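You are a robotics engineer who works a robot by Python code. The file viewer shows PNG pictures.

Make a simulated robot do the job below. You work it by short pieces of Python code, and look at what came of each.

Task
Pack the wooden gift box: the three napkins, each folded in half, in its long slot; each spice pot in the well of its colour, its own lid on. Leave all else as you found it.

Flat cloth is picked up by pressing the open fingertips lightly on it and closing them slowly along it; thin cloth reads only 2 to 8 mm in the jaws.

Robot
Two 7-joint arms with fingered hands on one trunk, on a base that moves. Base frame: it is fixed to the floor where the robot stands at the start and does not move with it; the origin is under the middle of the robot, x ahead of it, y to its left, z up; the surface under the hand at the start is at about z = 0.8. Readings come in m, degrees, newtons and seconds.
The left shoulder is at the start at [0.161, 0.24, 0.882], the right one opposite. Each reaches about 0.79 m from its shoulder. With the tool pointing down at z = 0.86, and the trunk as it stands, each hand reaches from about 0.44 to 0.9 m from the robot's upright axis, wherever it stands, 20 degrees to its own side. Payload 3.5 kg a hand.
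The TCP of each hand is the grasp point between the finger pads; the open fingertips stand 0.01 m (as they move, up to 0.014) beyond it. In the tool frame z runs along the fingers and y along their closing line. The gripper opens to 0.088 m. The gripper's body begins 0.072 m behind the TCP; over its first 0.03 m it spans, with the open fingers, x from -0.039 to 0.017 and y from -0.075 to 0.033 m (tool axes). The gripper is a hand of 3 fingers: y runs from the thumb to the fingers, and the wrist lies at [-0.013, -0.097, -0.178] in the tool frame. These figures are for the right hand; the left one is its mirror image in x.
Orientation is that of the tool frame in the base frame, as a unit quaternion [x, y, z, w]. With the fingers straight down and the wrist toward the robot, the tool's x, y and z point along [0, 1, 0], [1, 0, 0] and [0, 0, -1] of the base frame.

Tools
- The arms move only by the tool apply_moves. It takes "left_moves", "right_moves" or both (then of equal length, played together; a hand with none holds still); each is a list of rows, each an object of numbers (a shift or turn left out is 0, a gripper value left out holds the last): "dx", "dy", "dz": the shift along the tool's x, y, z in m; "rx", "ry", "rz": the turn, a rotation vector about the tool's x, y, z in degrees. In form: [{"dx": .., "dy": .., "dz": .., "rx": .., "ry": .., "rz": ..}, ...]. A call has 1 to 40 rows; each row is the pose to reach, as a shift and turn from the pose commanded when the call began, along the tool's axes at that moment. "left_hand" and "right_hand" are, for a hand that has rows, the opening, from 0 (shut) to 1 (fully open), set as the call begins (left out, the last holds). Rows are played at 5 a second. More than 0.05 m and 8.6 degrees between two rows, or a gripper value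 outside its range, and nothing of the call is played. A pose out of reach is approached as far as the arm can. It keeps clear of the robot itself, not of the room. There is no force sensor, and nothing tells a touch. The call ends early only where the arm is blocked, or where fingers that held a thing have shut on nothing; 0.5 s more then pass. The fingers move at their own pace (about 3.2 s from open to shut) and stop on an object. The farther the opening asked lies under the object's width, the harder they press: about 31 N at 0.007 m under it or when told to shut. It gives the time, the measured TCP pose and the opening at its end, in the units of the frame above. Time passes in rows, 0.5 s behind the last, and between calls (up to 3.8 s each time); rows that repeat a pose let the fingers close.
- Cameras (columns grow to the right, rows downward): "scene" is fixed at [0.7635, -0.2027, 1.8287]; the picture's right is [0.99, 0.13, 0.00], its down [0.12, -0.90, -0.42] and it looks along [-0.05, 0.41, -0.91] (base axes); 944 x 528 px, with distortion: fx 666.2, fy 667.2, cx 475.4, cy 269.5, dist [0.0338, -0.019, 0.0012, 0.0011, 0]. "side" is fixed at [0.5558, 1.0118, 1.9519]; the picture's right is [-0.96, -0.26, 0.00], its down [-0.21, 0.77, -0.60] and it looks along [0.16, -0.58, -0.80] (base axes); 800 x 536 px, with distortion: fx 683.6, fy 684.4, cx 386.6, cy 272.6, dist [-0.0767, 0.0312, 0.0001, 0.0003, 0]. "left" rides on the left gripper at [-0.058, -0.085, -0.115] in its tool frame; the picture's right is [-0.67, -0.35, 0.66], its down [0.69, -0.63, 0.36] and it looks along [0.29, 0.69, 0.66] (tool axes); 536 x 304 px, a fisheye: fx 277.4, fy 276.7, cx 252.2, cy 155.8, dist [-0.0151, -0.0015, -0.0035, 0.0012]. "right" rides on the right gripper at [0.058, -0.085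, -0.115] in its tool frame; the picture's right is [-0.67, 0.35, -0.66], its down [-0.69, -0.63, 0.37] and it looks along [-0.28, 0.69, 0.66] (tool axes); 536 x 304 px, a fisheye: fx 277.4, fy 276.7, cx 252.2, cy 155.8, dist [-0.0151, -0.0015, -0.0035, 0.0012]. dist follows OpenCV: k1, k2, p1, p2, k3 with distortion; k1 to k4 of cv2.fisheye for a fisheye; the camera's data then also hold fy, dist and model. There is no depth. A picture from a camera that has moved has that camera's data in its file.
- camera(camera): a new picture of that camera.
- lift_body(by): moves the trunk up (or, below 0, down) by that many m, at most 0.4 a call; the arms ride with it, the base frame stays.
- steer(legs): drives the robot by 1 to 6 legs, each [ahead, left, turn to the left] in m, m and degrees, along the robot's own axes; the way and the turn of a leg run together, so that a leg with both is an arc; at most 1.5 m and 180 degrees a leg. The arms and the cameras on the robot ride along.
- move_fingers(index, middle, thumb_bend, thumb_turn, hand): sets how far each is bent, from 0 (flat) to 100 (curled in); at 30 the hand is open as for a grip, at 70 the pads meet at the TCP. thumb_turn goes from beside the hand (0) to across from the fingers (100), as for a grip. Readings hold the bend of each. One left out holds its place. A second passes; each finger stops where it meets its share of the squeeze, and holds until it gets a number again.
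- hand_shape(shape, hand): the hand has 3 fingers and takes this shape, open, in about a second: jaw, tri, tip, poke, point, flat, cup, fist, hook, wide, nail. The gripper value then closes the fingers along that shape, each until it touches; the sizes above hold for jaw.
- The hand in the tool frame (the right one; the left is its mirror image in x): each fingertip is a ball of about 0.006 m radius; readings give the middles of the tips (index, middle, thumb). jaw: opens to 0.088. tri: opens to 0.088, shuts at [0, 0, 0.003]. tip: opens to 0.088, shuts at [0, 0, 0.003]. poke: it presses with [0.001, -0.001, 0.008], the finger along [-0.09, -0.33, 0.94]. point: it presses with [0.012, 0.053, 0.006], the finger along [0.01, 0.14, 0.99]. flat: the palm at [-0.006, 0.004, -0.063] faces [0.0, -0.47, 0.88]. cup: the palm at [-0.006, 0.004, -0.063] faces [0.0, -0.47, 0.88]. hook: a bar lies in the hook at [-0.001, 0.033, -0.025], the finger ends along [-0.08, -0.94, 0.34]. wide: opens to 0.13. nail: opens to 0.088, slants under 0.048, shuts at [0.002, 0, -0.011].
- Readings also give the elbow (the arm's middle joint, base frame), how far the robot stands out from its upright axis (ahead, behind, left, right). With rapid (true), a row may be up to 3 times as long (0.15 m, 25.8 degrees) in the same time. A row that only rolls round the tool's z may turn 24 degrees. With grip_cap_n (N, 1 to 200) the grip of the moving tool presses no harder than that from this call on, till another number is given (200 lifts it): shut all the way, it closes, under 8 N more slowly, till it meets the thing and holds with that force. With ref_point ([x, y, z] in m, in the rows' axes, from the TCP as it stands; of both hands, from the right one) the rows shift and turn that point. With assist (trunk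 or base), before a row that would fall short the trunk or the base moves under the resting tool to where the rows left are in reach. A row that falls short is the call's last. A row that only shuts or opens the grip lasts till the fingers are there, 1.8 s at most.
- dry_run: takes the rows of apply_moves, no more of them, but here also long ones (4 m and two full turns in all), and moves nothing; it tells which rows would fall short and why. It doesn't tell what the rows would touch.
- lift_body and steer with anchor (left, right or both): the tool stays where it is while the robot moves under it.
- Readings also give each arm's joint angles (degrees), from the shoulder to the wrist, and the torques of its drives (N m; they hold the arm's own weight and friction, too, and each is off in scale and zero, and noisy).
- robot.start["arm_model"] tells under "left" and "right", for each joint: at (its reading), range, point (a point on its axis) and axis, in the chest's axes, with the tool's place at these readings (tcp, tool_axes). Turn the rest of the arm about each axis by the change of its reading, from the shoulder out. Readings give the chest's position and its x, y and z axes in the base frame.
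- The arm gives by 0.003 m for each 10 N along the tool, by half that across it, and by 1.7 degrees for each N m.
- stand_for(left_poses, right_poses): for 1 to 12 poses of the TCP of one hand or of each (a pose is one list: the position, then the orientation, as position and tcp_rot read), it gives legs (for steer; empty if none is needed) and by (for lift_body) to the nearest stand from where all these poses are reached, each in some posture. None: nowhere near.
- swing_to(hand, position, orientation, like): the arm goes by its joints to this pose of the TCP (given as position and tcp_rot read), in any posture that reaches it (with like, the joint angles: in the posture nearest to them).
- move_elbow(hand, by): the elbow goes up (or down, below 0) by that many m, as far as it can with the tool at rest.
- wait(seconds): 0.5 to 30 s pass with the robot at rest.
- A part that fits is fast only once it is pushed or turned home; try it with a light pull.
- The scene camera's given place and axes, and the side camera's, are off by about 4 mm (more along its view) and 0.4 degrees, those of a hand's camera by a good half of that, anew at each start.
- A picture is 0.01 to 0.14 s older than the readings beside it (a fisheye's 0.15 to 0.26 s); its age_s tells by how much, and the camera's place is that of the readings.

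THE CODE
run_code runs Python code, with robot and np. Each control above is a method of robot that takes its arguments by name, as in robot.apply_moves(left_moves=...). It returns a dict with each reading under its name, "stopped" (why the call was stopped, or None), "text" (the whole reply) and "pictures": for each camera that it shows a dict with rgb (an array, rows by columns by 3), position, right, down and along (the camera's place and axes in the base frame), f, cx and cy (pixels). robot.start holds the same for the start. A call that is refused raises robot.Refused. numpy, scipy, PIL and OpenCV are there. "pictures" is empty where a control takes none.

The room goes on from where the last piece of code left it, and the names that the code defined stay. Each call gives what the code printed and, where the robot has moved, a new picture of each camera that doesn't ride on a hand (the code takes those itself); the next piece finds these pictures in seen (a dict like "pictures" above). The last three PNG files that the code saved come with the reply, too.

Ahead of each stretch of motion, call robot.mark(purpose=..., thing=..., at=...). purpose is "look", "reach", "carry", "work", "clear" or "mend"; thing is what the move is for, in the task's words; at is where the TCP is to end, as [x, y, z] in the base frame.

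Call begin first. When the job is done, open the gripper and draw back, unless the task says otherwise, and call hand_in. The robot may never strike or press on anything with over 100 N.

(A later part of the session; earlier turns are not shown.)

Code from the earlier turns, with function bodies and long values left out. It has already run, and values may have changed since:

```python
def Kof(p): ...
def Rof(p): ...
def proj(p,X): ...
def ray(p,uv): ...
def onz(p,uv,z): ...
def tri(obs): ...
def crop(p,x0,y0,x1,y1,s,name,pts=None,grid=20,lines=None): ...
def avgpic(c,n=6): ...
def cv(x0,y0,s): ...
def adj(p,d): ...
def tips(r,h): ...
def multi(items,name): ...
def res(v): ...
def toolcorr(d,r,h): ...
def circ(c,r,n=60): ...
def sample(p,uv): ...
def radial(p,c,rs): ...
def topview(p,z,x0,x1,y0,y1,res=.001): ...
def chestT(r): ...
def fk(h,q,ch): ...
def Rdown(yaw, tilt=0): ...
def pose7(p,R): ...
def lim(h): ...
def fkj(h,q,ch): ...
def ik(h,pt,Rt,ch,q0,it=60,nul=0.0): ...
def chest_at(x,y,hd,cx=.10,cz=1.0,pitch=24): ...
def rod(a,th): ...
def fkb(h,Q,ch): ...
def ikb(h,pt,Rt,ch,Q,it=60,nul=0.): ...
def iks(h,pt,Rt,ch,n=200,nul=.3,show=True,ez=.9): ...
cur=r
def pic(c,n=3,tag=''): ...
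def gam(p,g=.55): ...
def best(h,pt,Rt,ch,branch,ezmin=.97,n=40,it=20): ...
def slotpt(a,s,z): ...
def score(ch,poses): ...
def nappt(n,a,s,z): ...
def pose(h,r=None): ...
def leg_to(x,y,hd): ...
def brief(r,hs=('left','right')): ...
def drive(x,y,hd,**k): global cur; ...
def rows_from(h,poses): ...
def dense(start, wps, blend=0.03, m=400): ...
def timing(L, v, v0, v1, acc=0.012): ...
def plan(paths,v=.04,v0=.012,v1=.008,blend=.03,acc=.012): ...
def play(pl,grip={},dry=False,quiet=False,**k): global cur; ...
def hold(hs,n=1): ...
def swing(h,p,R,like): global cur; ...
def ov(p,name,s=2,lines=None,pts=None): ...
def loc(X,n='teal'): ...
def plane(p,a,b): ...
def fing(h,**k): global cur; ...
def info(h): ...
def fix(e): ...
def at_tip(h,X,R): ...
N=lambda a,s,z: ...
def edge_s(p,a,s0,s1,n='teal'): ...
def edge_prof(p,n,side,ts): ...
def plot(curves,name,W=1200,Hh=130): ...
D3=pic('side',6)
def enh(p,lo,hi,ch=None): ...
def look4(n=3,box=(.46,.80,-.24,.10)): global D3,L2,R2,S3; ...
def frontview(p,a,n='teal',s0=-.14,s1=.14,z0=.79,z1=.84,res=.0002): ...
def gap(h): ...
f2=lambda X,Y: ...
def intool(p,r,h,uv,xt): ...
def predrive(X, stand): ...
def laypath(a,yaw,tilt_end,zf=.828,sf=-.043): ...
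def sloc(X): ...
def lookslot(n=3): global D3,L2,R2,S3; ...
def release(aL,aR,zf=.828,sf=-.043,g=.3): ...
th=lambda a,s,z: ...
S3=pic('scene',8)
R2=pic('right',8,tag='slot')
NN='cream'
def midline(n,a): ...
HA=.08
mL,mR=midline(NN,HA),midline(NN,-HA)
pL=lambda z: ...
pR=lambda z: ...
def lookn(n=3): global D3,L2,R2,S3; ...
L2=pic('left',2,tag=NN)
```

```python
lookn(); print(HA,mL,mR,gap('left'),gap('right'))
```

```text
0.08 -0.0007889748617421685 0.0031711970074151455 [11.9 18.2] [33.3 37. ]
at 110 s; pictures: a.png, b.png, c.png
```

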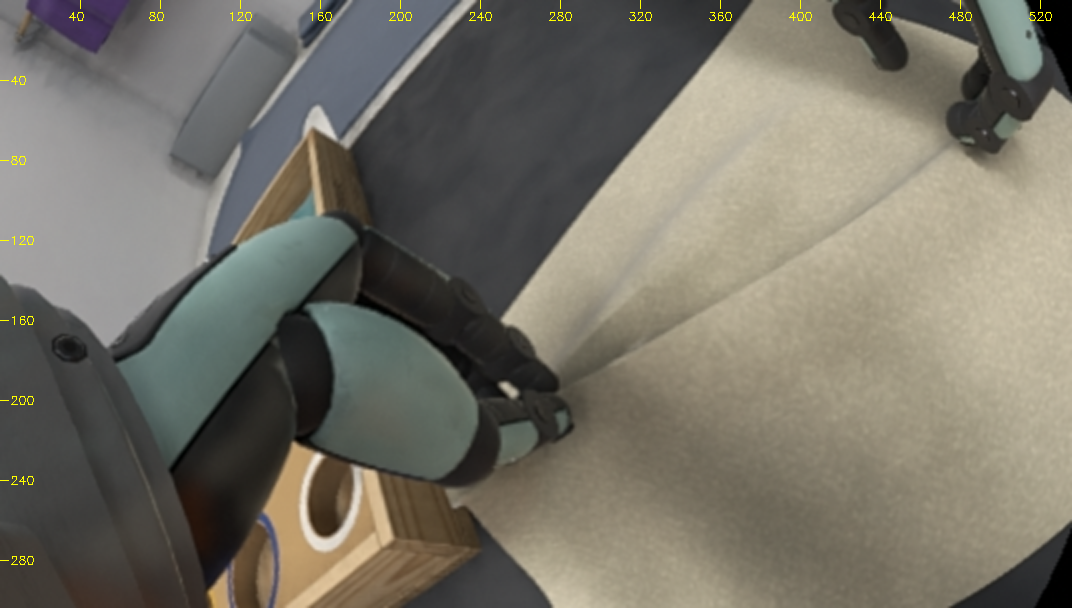

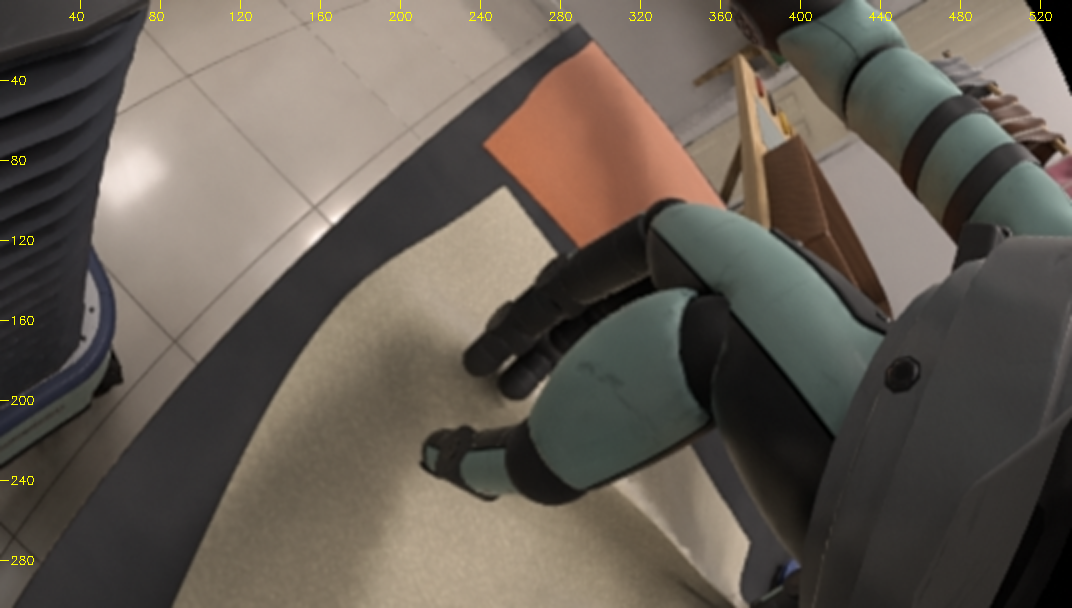

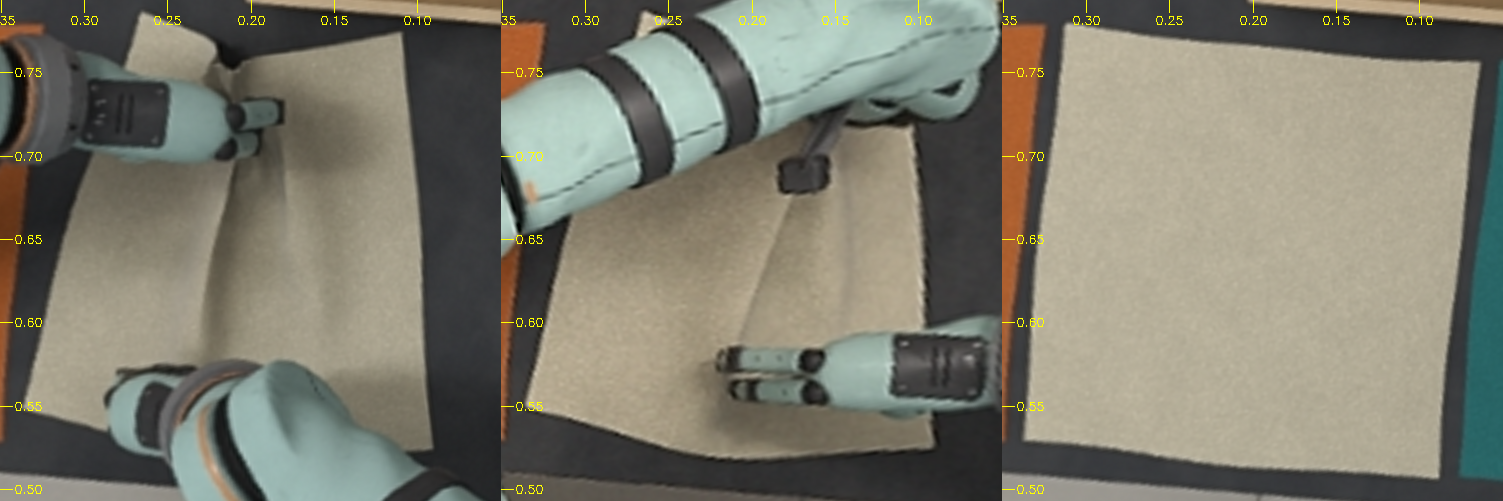

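```python
mR=.005
robot.mark(purpose='reach',thing='cream napkin',at=[float(v) for v in pR(.8087)[0]])
fing('right',index=48,middle=47,thumb_bend=46)
play(plan({'right':[pR(.8087)]},v=.008,v0=.008,v1=.003,acc=.004)); info('right')
fing('right',index=63,middle=61,thumb_bend=61)
print(gap('right'))
lookn()
```

```text
right t 111.2 None [0.5645, 0.2094, 0.8298] open 0.0482 [49.0, 47.0, 44.0, 100.0] tips [[-0.0836, 0.0325, 0.8276], [-0.0711, 0.0337, 0.8265], [-0.0787, -0.0308, 0.8264]] tq [12.51, 5.67, 7.99, -1.75]
t 112.4 stopped None base [0.1257, 0.2611, -19.9] chest [0.1854, 0.2383, 1.0271]
  right [0.5646 0.2115 0.8102] yaw 85.4 z [-0.004  0.01  -1.   ] open 0.0492 bend [48.0, 47.0, 44.0, 100.0] q [117.1, 34.2, -97.9, 99.8, -68.3, 38.3, 136.8] elb [0.433, -0.12, 1.096]
right t 112.4 None [0.5646, 0.2115, 0.8102] open 0.0492 [48.0, 47.0, 44.0, 100.0] tips [[-0.0837, 0.0346, 0.8079], [-0.0712, 0.0357, 0.8068], [-0.0785, -0.0292, 0.8069]] tq [11.26, 4.46, 5.45, -1.58]
right t 113.5 None [0.5652, 0.21, 0.811] open 0.0241 [63.0, 60.0, 58.0, 100.0] tips [[-0.0838, 0.016, 0.8069], [-0.0699, 0.0191, 0.8067], [-0.0788, -0.0224, 0.8066]] tq [10.68, 2.69, 6.6, -1.04]
[38.7 42.4]
at 113 s; pictures: scene, side, a.png, b.png, c.png
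```

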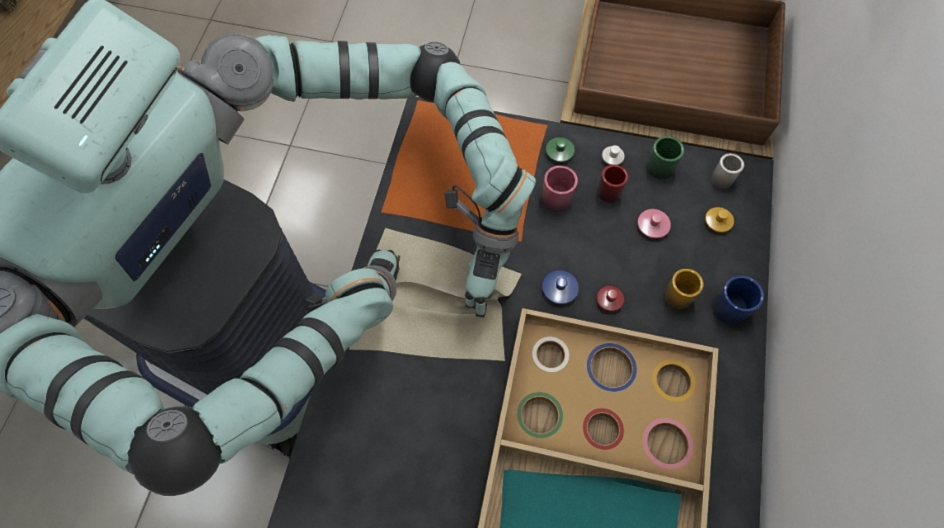

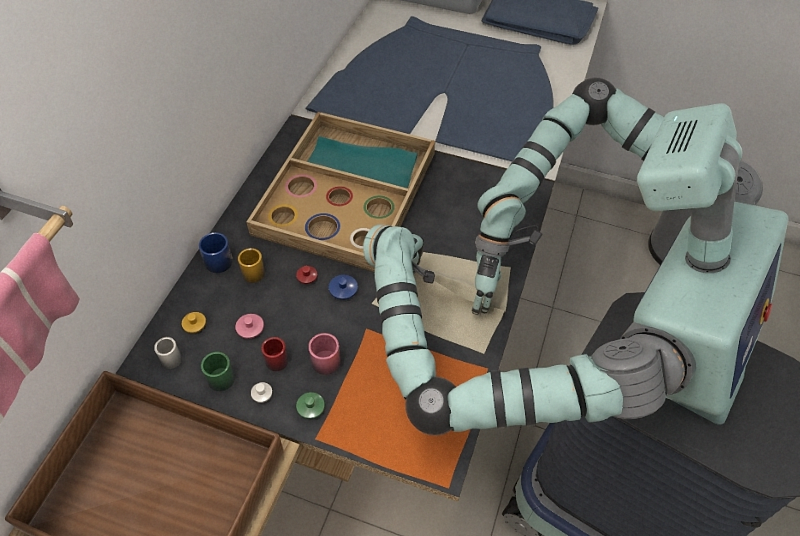

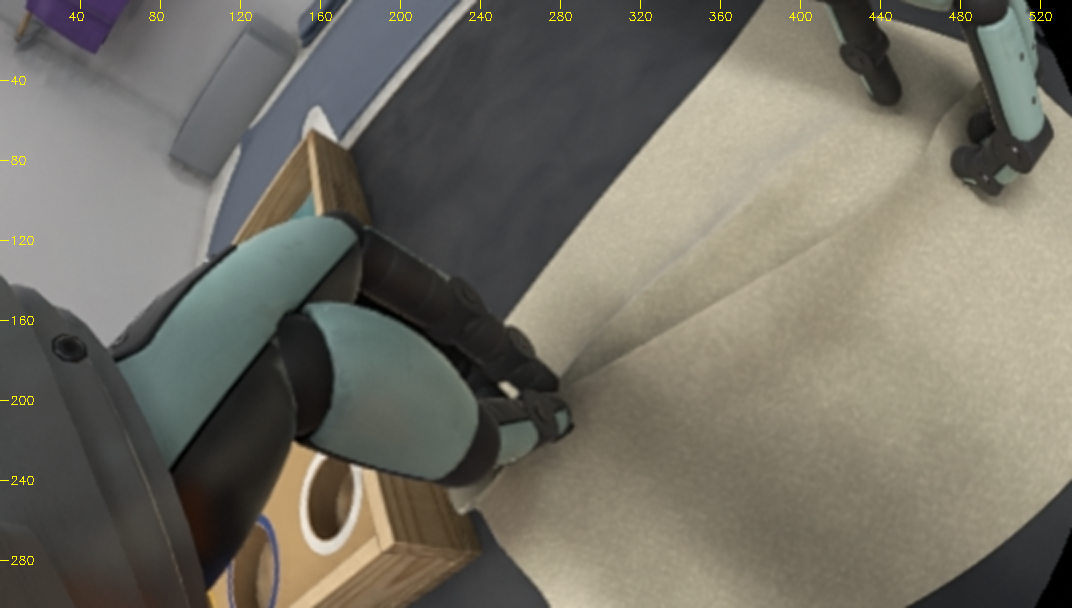

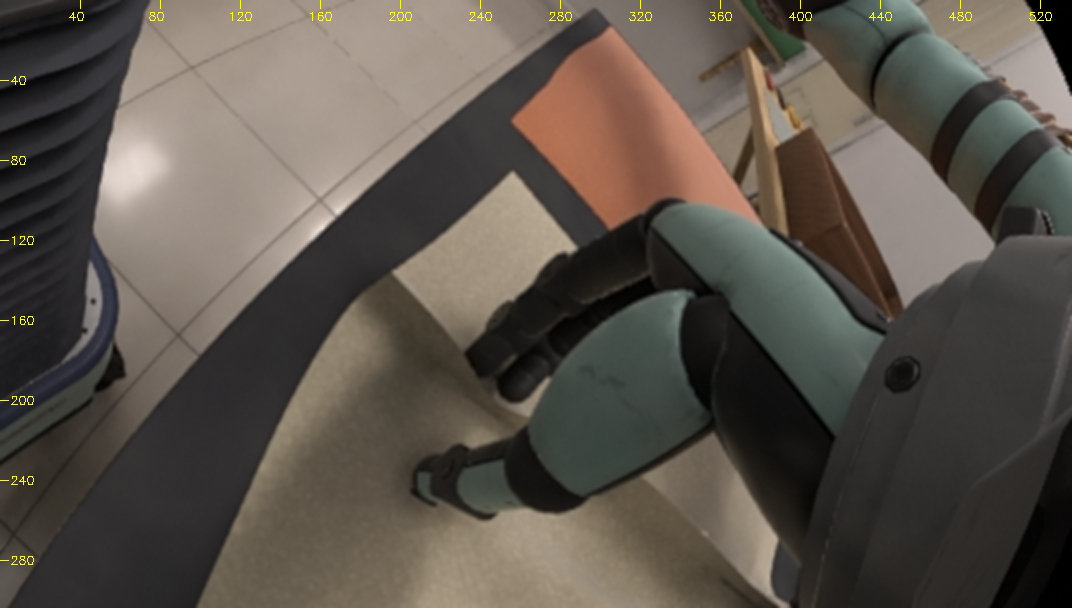

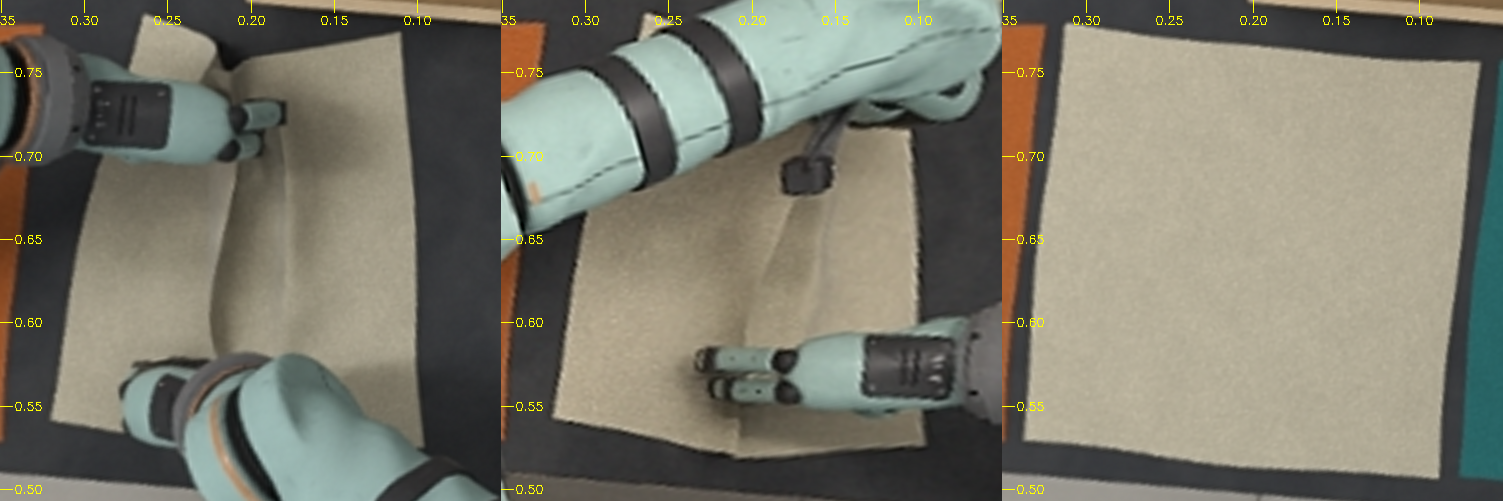

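```python
fing('right',index=71,middle=69,thumb_bend=76)
print(gap('right'))
lookn()
print([ (edge_s(p,-.09,.07,.135,NN),edge_s(p,-.09,-.07,-.135,NN)) for p in (S3,D3)])
```

```text
right t 114.3 None [0.5653, 0.2126, 0.8104] open 0.0 [69.0, 68.0, 73.0, 100.0] tips [[-0.0844, 0.0131, 0.8074], [-0.0708, 0.0142, 0.8073], [-0.082, 0.0044, 0.8092]] tq [10.62, 6.45, 5.29, -1.36]
[ 9.2 15. ]
[(0.1057, -0.1033), (0.1057, -0.1039)]
at 114 s; pictures: scene, side, a.png, b.png, c.png
```

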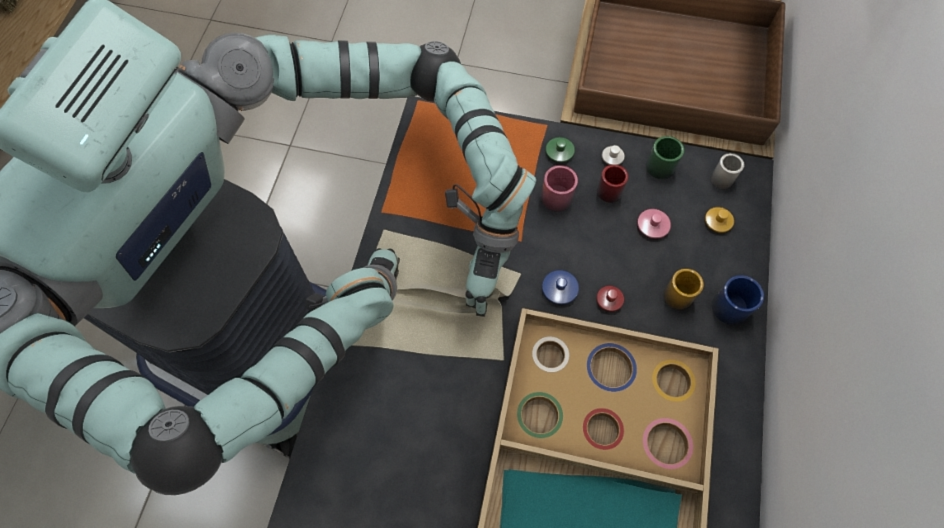

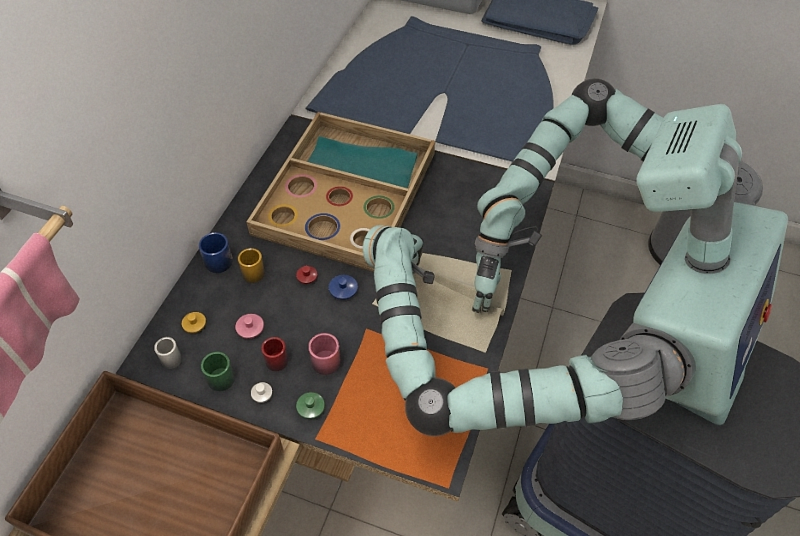

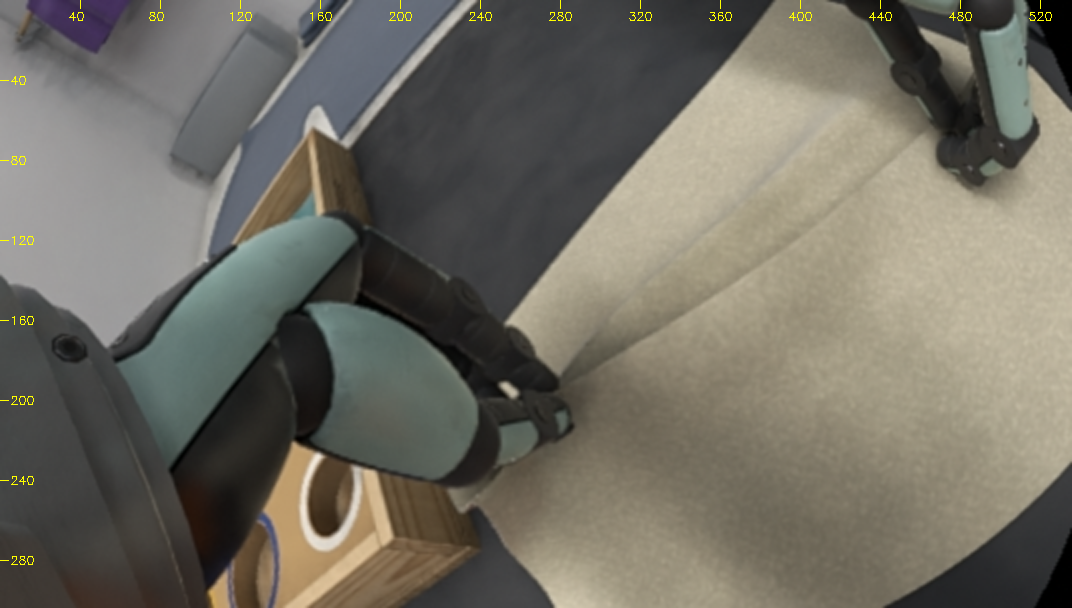

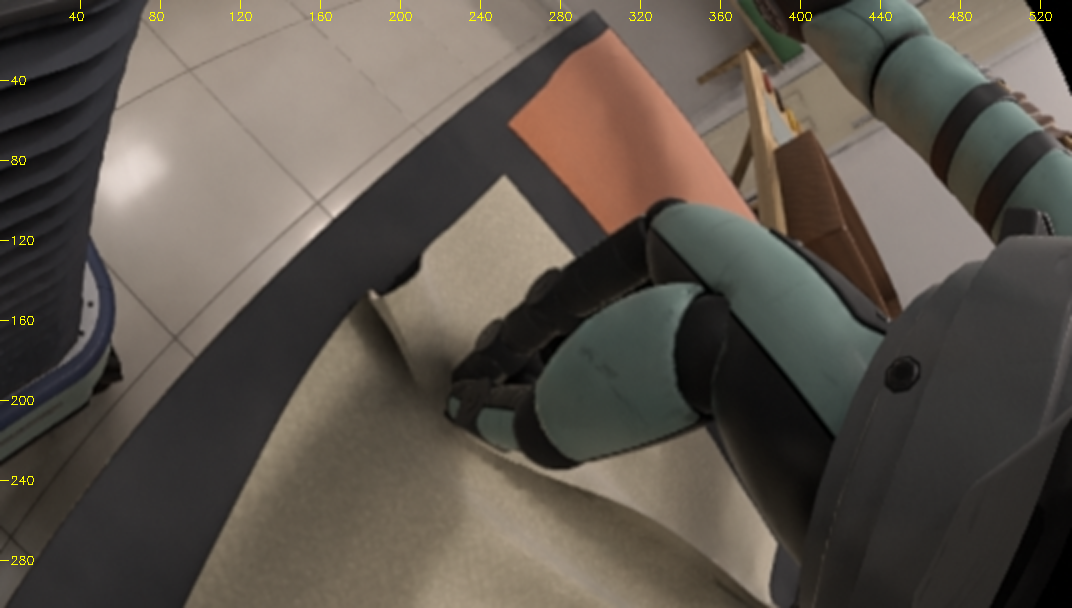

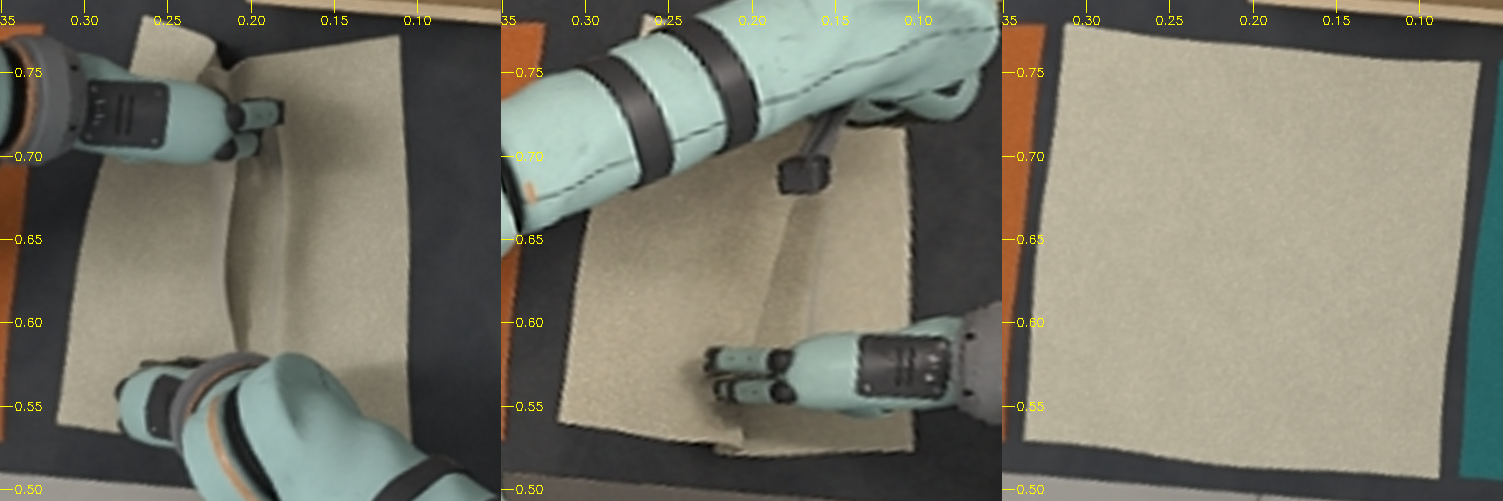

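```python
robot.mark(purpose='mend',thing='cream napkin',at=[float(v) for v in pR(.836)[0]])
play(plan({'right':[pR(.836)]},v=.012,v0=.006,v1=.006,acc=.004)); info('right')
print(gap('right'))
lookn()
print([ (edge_s(p,-.09,.07,.135,NN),edge_s(p,-.09,-.07,-.135,NN)) for p in (S3,D3)])
```

```text
t 115.7 stopped None base [0.1257, 0.2611, -19.9] chest [0.1862, 0.2381, 1.0269]
  right [0.5647 0.2116 0.8357] yaw 85.4 z [-0.003  0.014 -1.   ] open 0.0 bend [69.0, 69.0, 73.0, 100.0] q [119.3, 35.7, -96.1, 100.5, -66.9, 40.9, 136.3] elb [0.429, -0.122, 1.11]
right t 115.7 None [0.5647, 0.2116, 0.8357] open 0.0 [69.0, 69.0, 73.0, 100.0] tips [[-0.0849, 0.012, 0.8327], [-0.0705, 0.0113, 0.8327], [-0.0825, 0.0033, 0.8345]] tq [12.13, 6.56, 7.86, -1.75]
[ 9.2 14.5]
[(0.1054, -0.1033), (0.1051, -0.1069)]
at 116 s; pictures: scene, side, a.png, b.png, c.png
```

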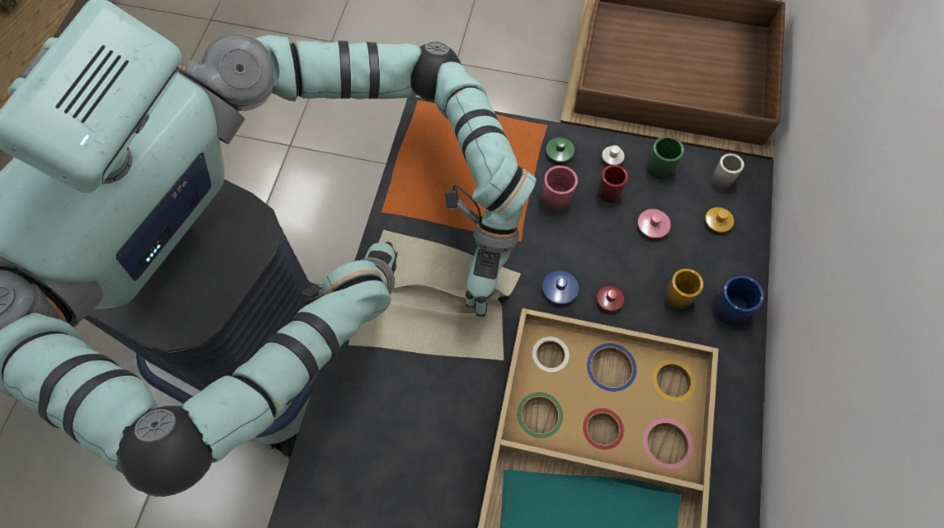

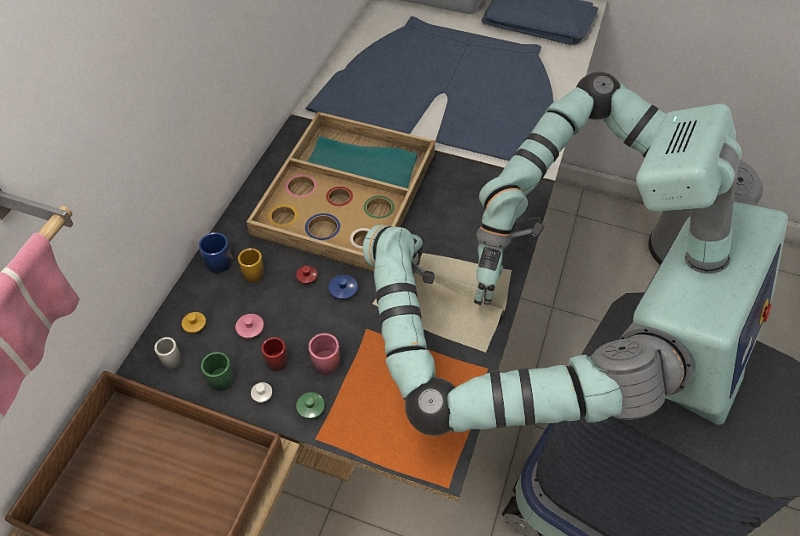

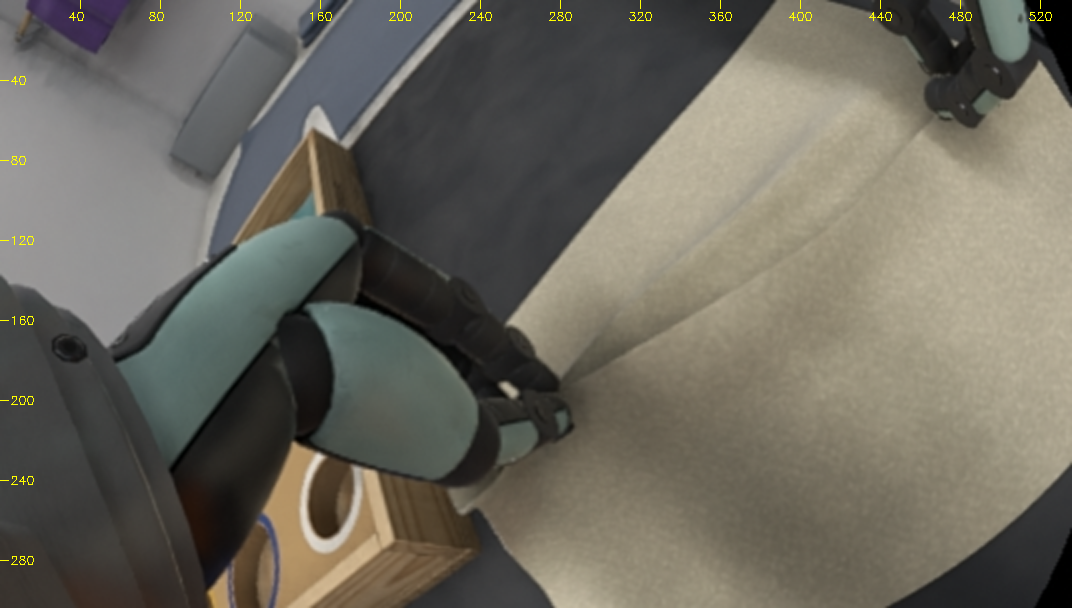

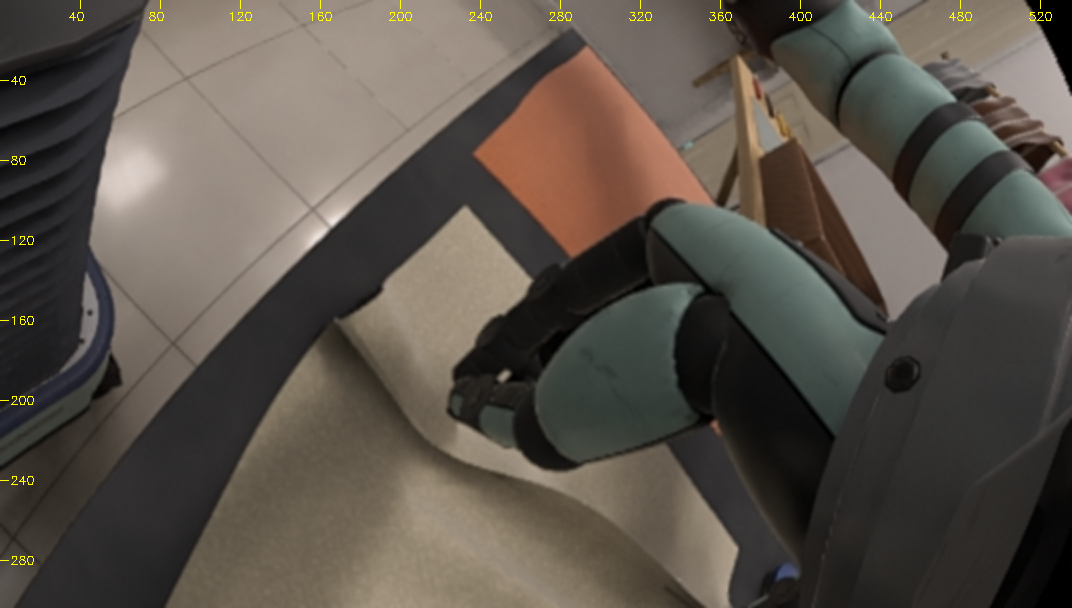

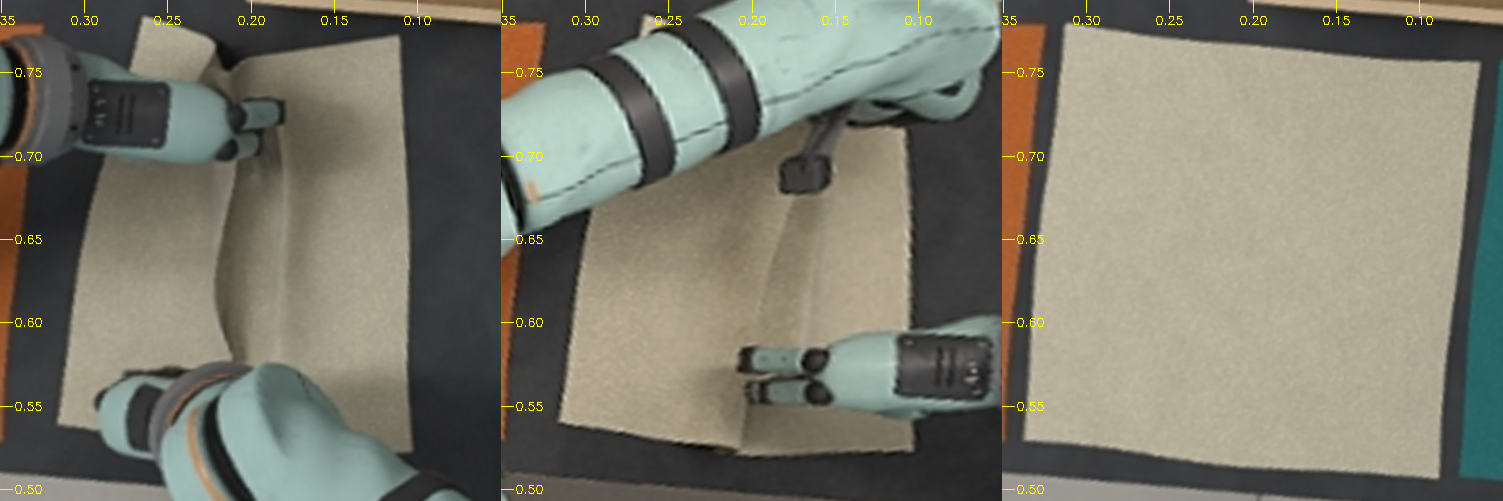

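```python
multi([(enh(R2) if False else gam(R2,1.0),120,120,320,280,5),(L2,400,0,536,120,6)],'a.png')
multi([(D3,450,270,530,350,10),(S3,340,240,460,360,6)],'b.png')
for z in (.805,.81,.815,.82,.825):
    print(z, loc(onz(R2,[(167,158),(185,182),(200,205),(215,222),(235,233),(265,243),(290,255)],z),NN)[:,:2].tolist())
for z in (.805,.81,.815,.82,.825):
    print(z, loc(onz(L2,[(465,60),(440,88),(410,118),(380,137),(340,158)],z),NN)[:,:2].tolist())
```

```text
0.805 [[-0.1254, 0.0118], [-0.1067, 0.0077], [-0.0901, 0.0022], [-0.0753, -0.0002], [-0.0586, 0.0031], [-0.0324, 0.0128], [-0.0051, 0.019]]
0.81 [[-0.1258, 0.0084], [-0.1078, 0.0045], [-0.0917, -0.0009], [-0.0775, -0.0032], [-0.0613, 0.0], [-0.0359, 0.0093], [-0.0096, 0.0154]]
0.815 [[-0.1262, 0.005], [-0.1088, 0.0012], [-0.0933, -0.0039], [-0.0796, -0.0062], [-0.0639, -0.0031], [-0.0395, 0.0059], [-0.0141, 0.0117]]
0.82 [[-0.1266, 0.0017], [-0.1099, -0.002], [-0.0949, -0.007], [-0.0817, -0.0092], [-0.0666, -0.0062], [-0.0431, 0.0025], [-0.0186, 0.0081]]
0.825 [[-0.127, -0.0017], [-0.1109, -0.0053], [-0.0965, -0.0101], [-0.0838, -0.0122], [-0.0693, -0.0092], [-0.0466, -0.0009], [-0.0231, 0.0045]]
0.805 [[-0.0788, -0.002], [-0.0486, -0.003], [-0.0183, -0.0046], [0.0049, -0.0109], [0.0344, -0.0213]]
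0.81 [[-0.0757, 0.0007], [-0.0464, -0.0002], [-0.017, -0.0017], [0.0054, -0.0079], [0.034, -0.018]]
0.815 [[-0.0725, 0.0035], [-0.0442, 0.0026], [-0.0158, 0.0011], [0.0059, -0.0049], [0.0336, -0.0146]]
0.82 [[-0.0693, 0.0062], [-0.042, 0.0054], [-0.0145, 0.0039], [0.0065, -0.0018], [0.0332, -0.0113]]
0.825 [[-0.0662, 0.009], [-0.0398, 0.0082], [-0.0133, 0.0068], [0.007, 0.0012], [0.0328, -0.0079]]
at 116 s; pictures: a.png, b.png
```

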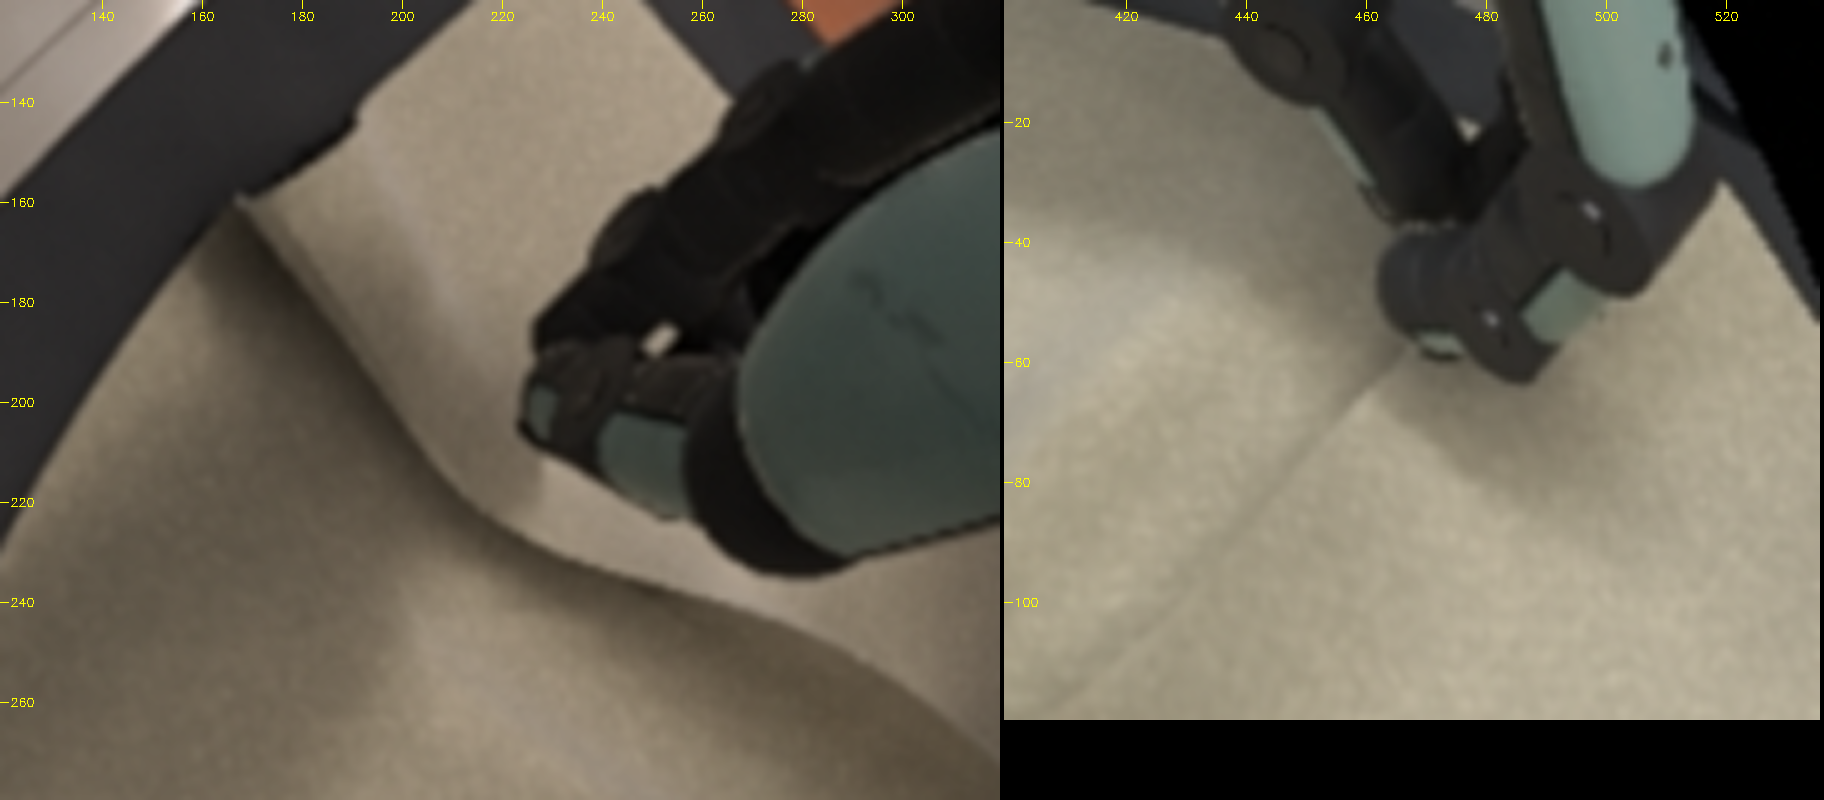

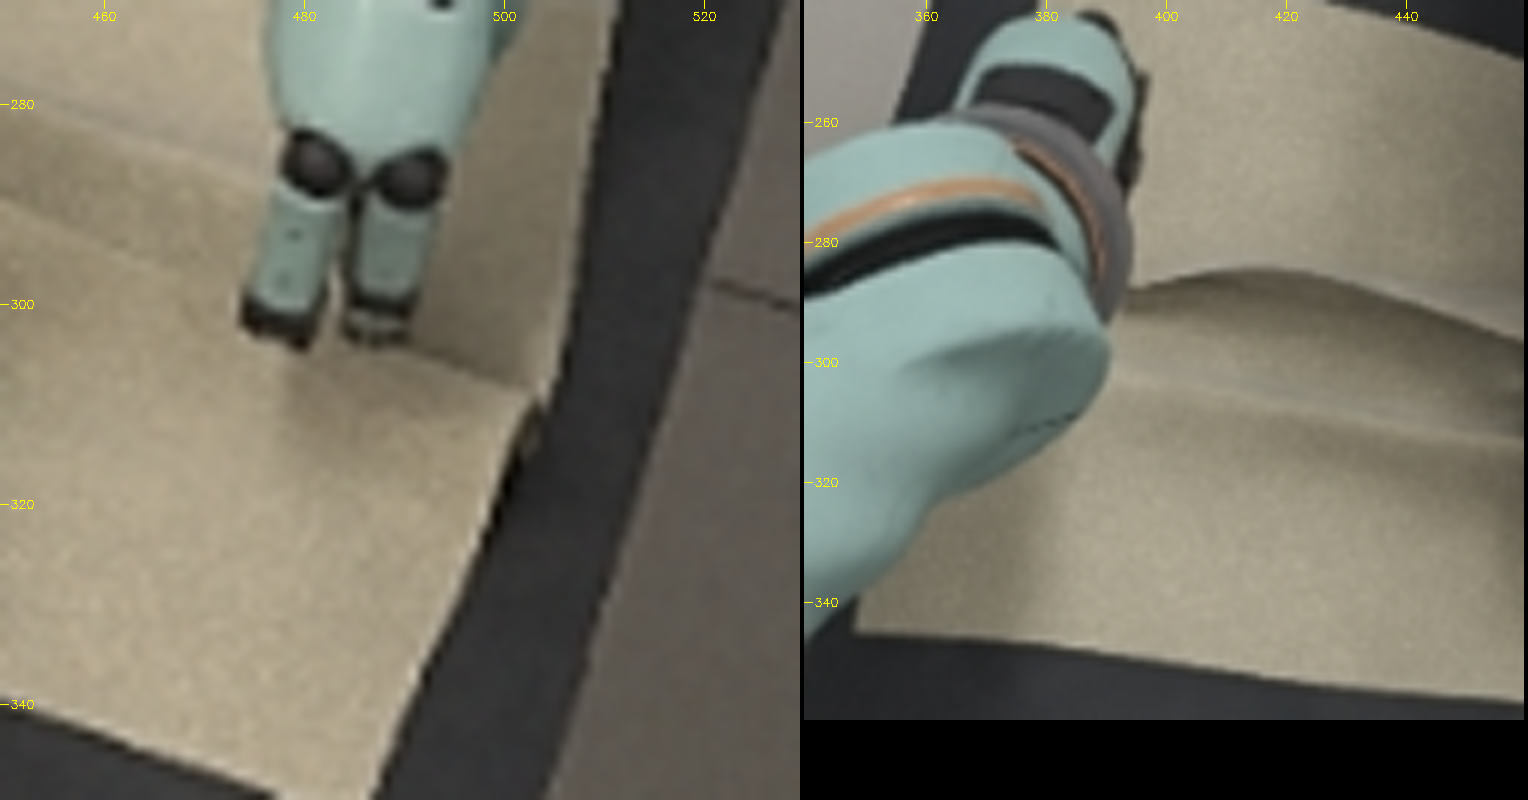

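```python
mR=.005
robot.mark(purpose='mend',thing='cream napkin',at=[float(v) for v in pR(.8085)[0]])
fing('right',index=48,middle=47,thumb_bend=58)
play(plan({'right':[pR(.8085)]},v=.010,v0=.008,v1=.003,acc=.004)); info('right')
fing('right',index=30,middle=30,thumb_bend=38)
print(gap('right'))
lookn()
print([ (edge_s(p,-.09,.07,.15,NN),edge_s(p,-.09,-.07,-.15,NN)) for p in (S3,D3)])
```

```text
right t 116.9 None [0.5646, 0.2116, 0.8356] open 0.0366 [48.0, 47.0, 55.0, 100.0] tips [[-0.0846, 0.0346, 0.8324], [-0.0706, 0.0358, 0.832], [-0.0808, -0.0167, 0.8324]] tq [12.55, 5.92, 8.0, -1.79]
t 118.2 stopped None base [0.1257, 0.2611, -19.9] chest [0.1856, 0.2381, 1.0271]
  right [0.5648 0.2115 0.8102] yaw 85.4 z [-0.004  0.012 -1.   ] open 0.037 bend [48.0, 47.0, 54.0, 100.0] q [117.1, 34.2, -97.9, 99.8, -68.2, 38.2, 136.7] elb [0.433, -0.12, 1.096]
right t 118.2 None [0.5648, 0.2115, 0.8102] open 0.037 [48.0, 47.0, 54.0, 100.0] tips [[-0.0844, 0.0345, 0.807], [-0.0704, 0.0357, 0.8065], [-0.0796, -0.0176, 0.8087]] tq [10.92, 3.81, 4.99, -1.26]
right t 119.4 None [0.5647, 0.213, 0.8102] open 0.0686 [32.0, 30.0, 41.0, 100.0] tips [[-0.0847, 0.054, 0.8074], [-0.0713, 0.0555, 0.8068], [-0.0791, -0.0285, 0.8073]] tq [10.69, 6.77, 3.99, -1.75]
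[82.7 84.4]
[(0.112, -0.1036), (0.1123, -0.1048)]
at 119 s; pictures: scene, side, a.png, b.png, c.png
```

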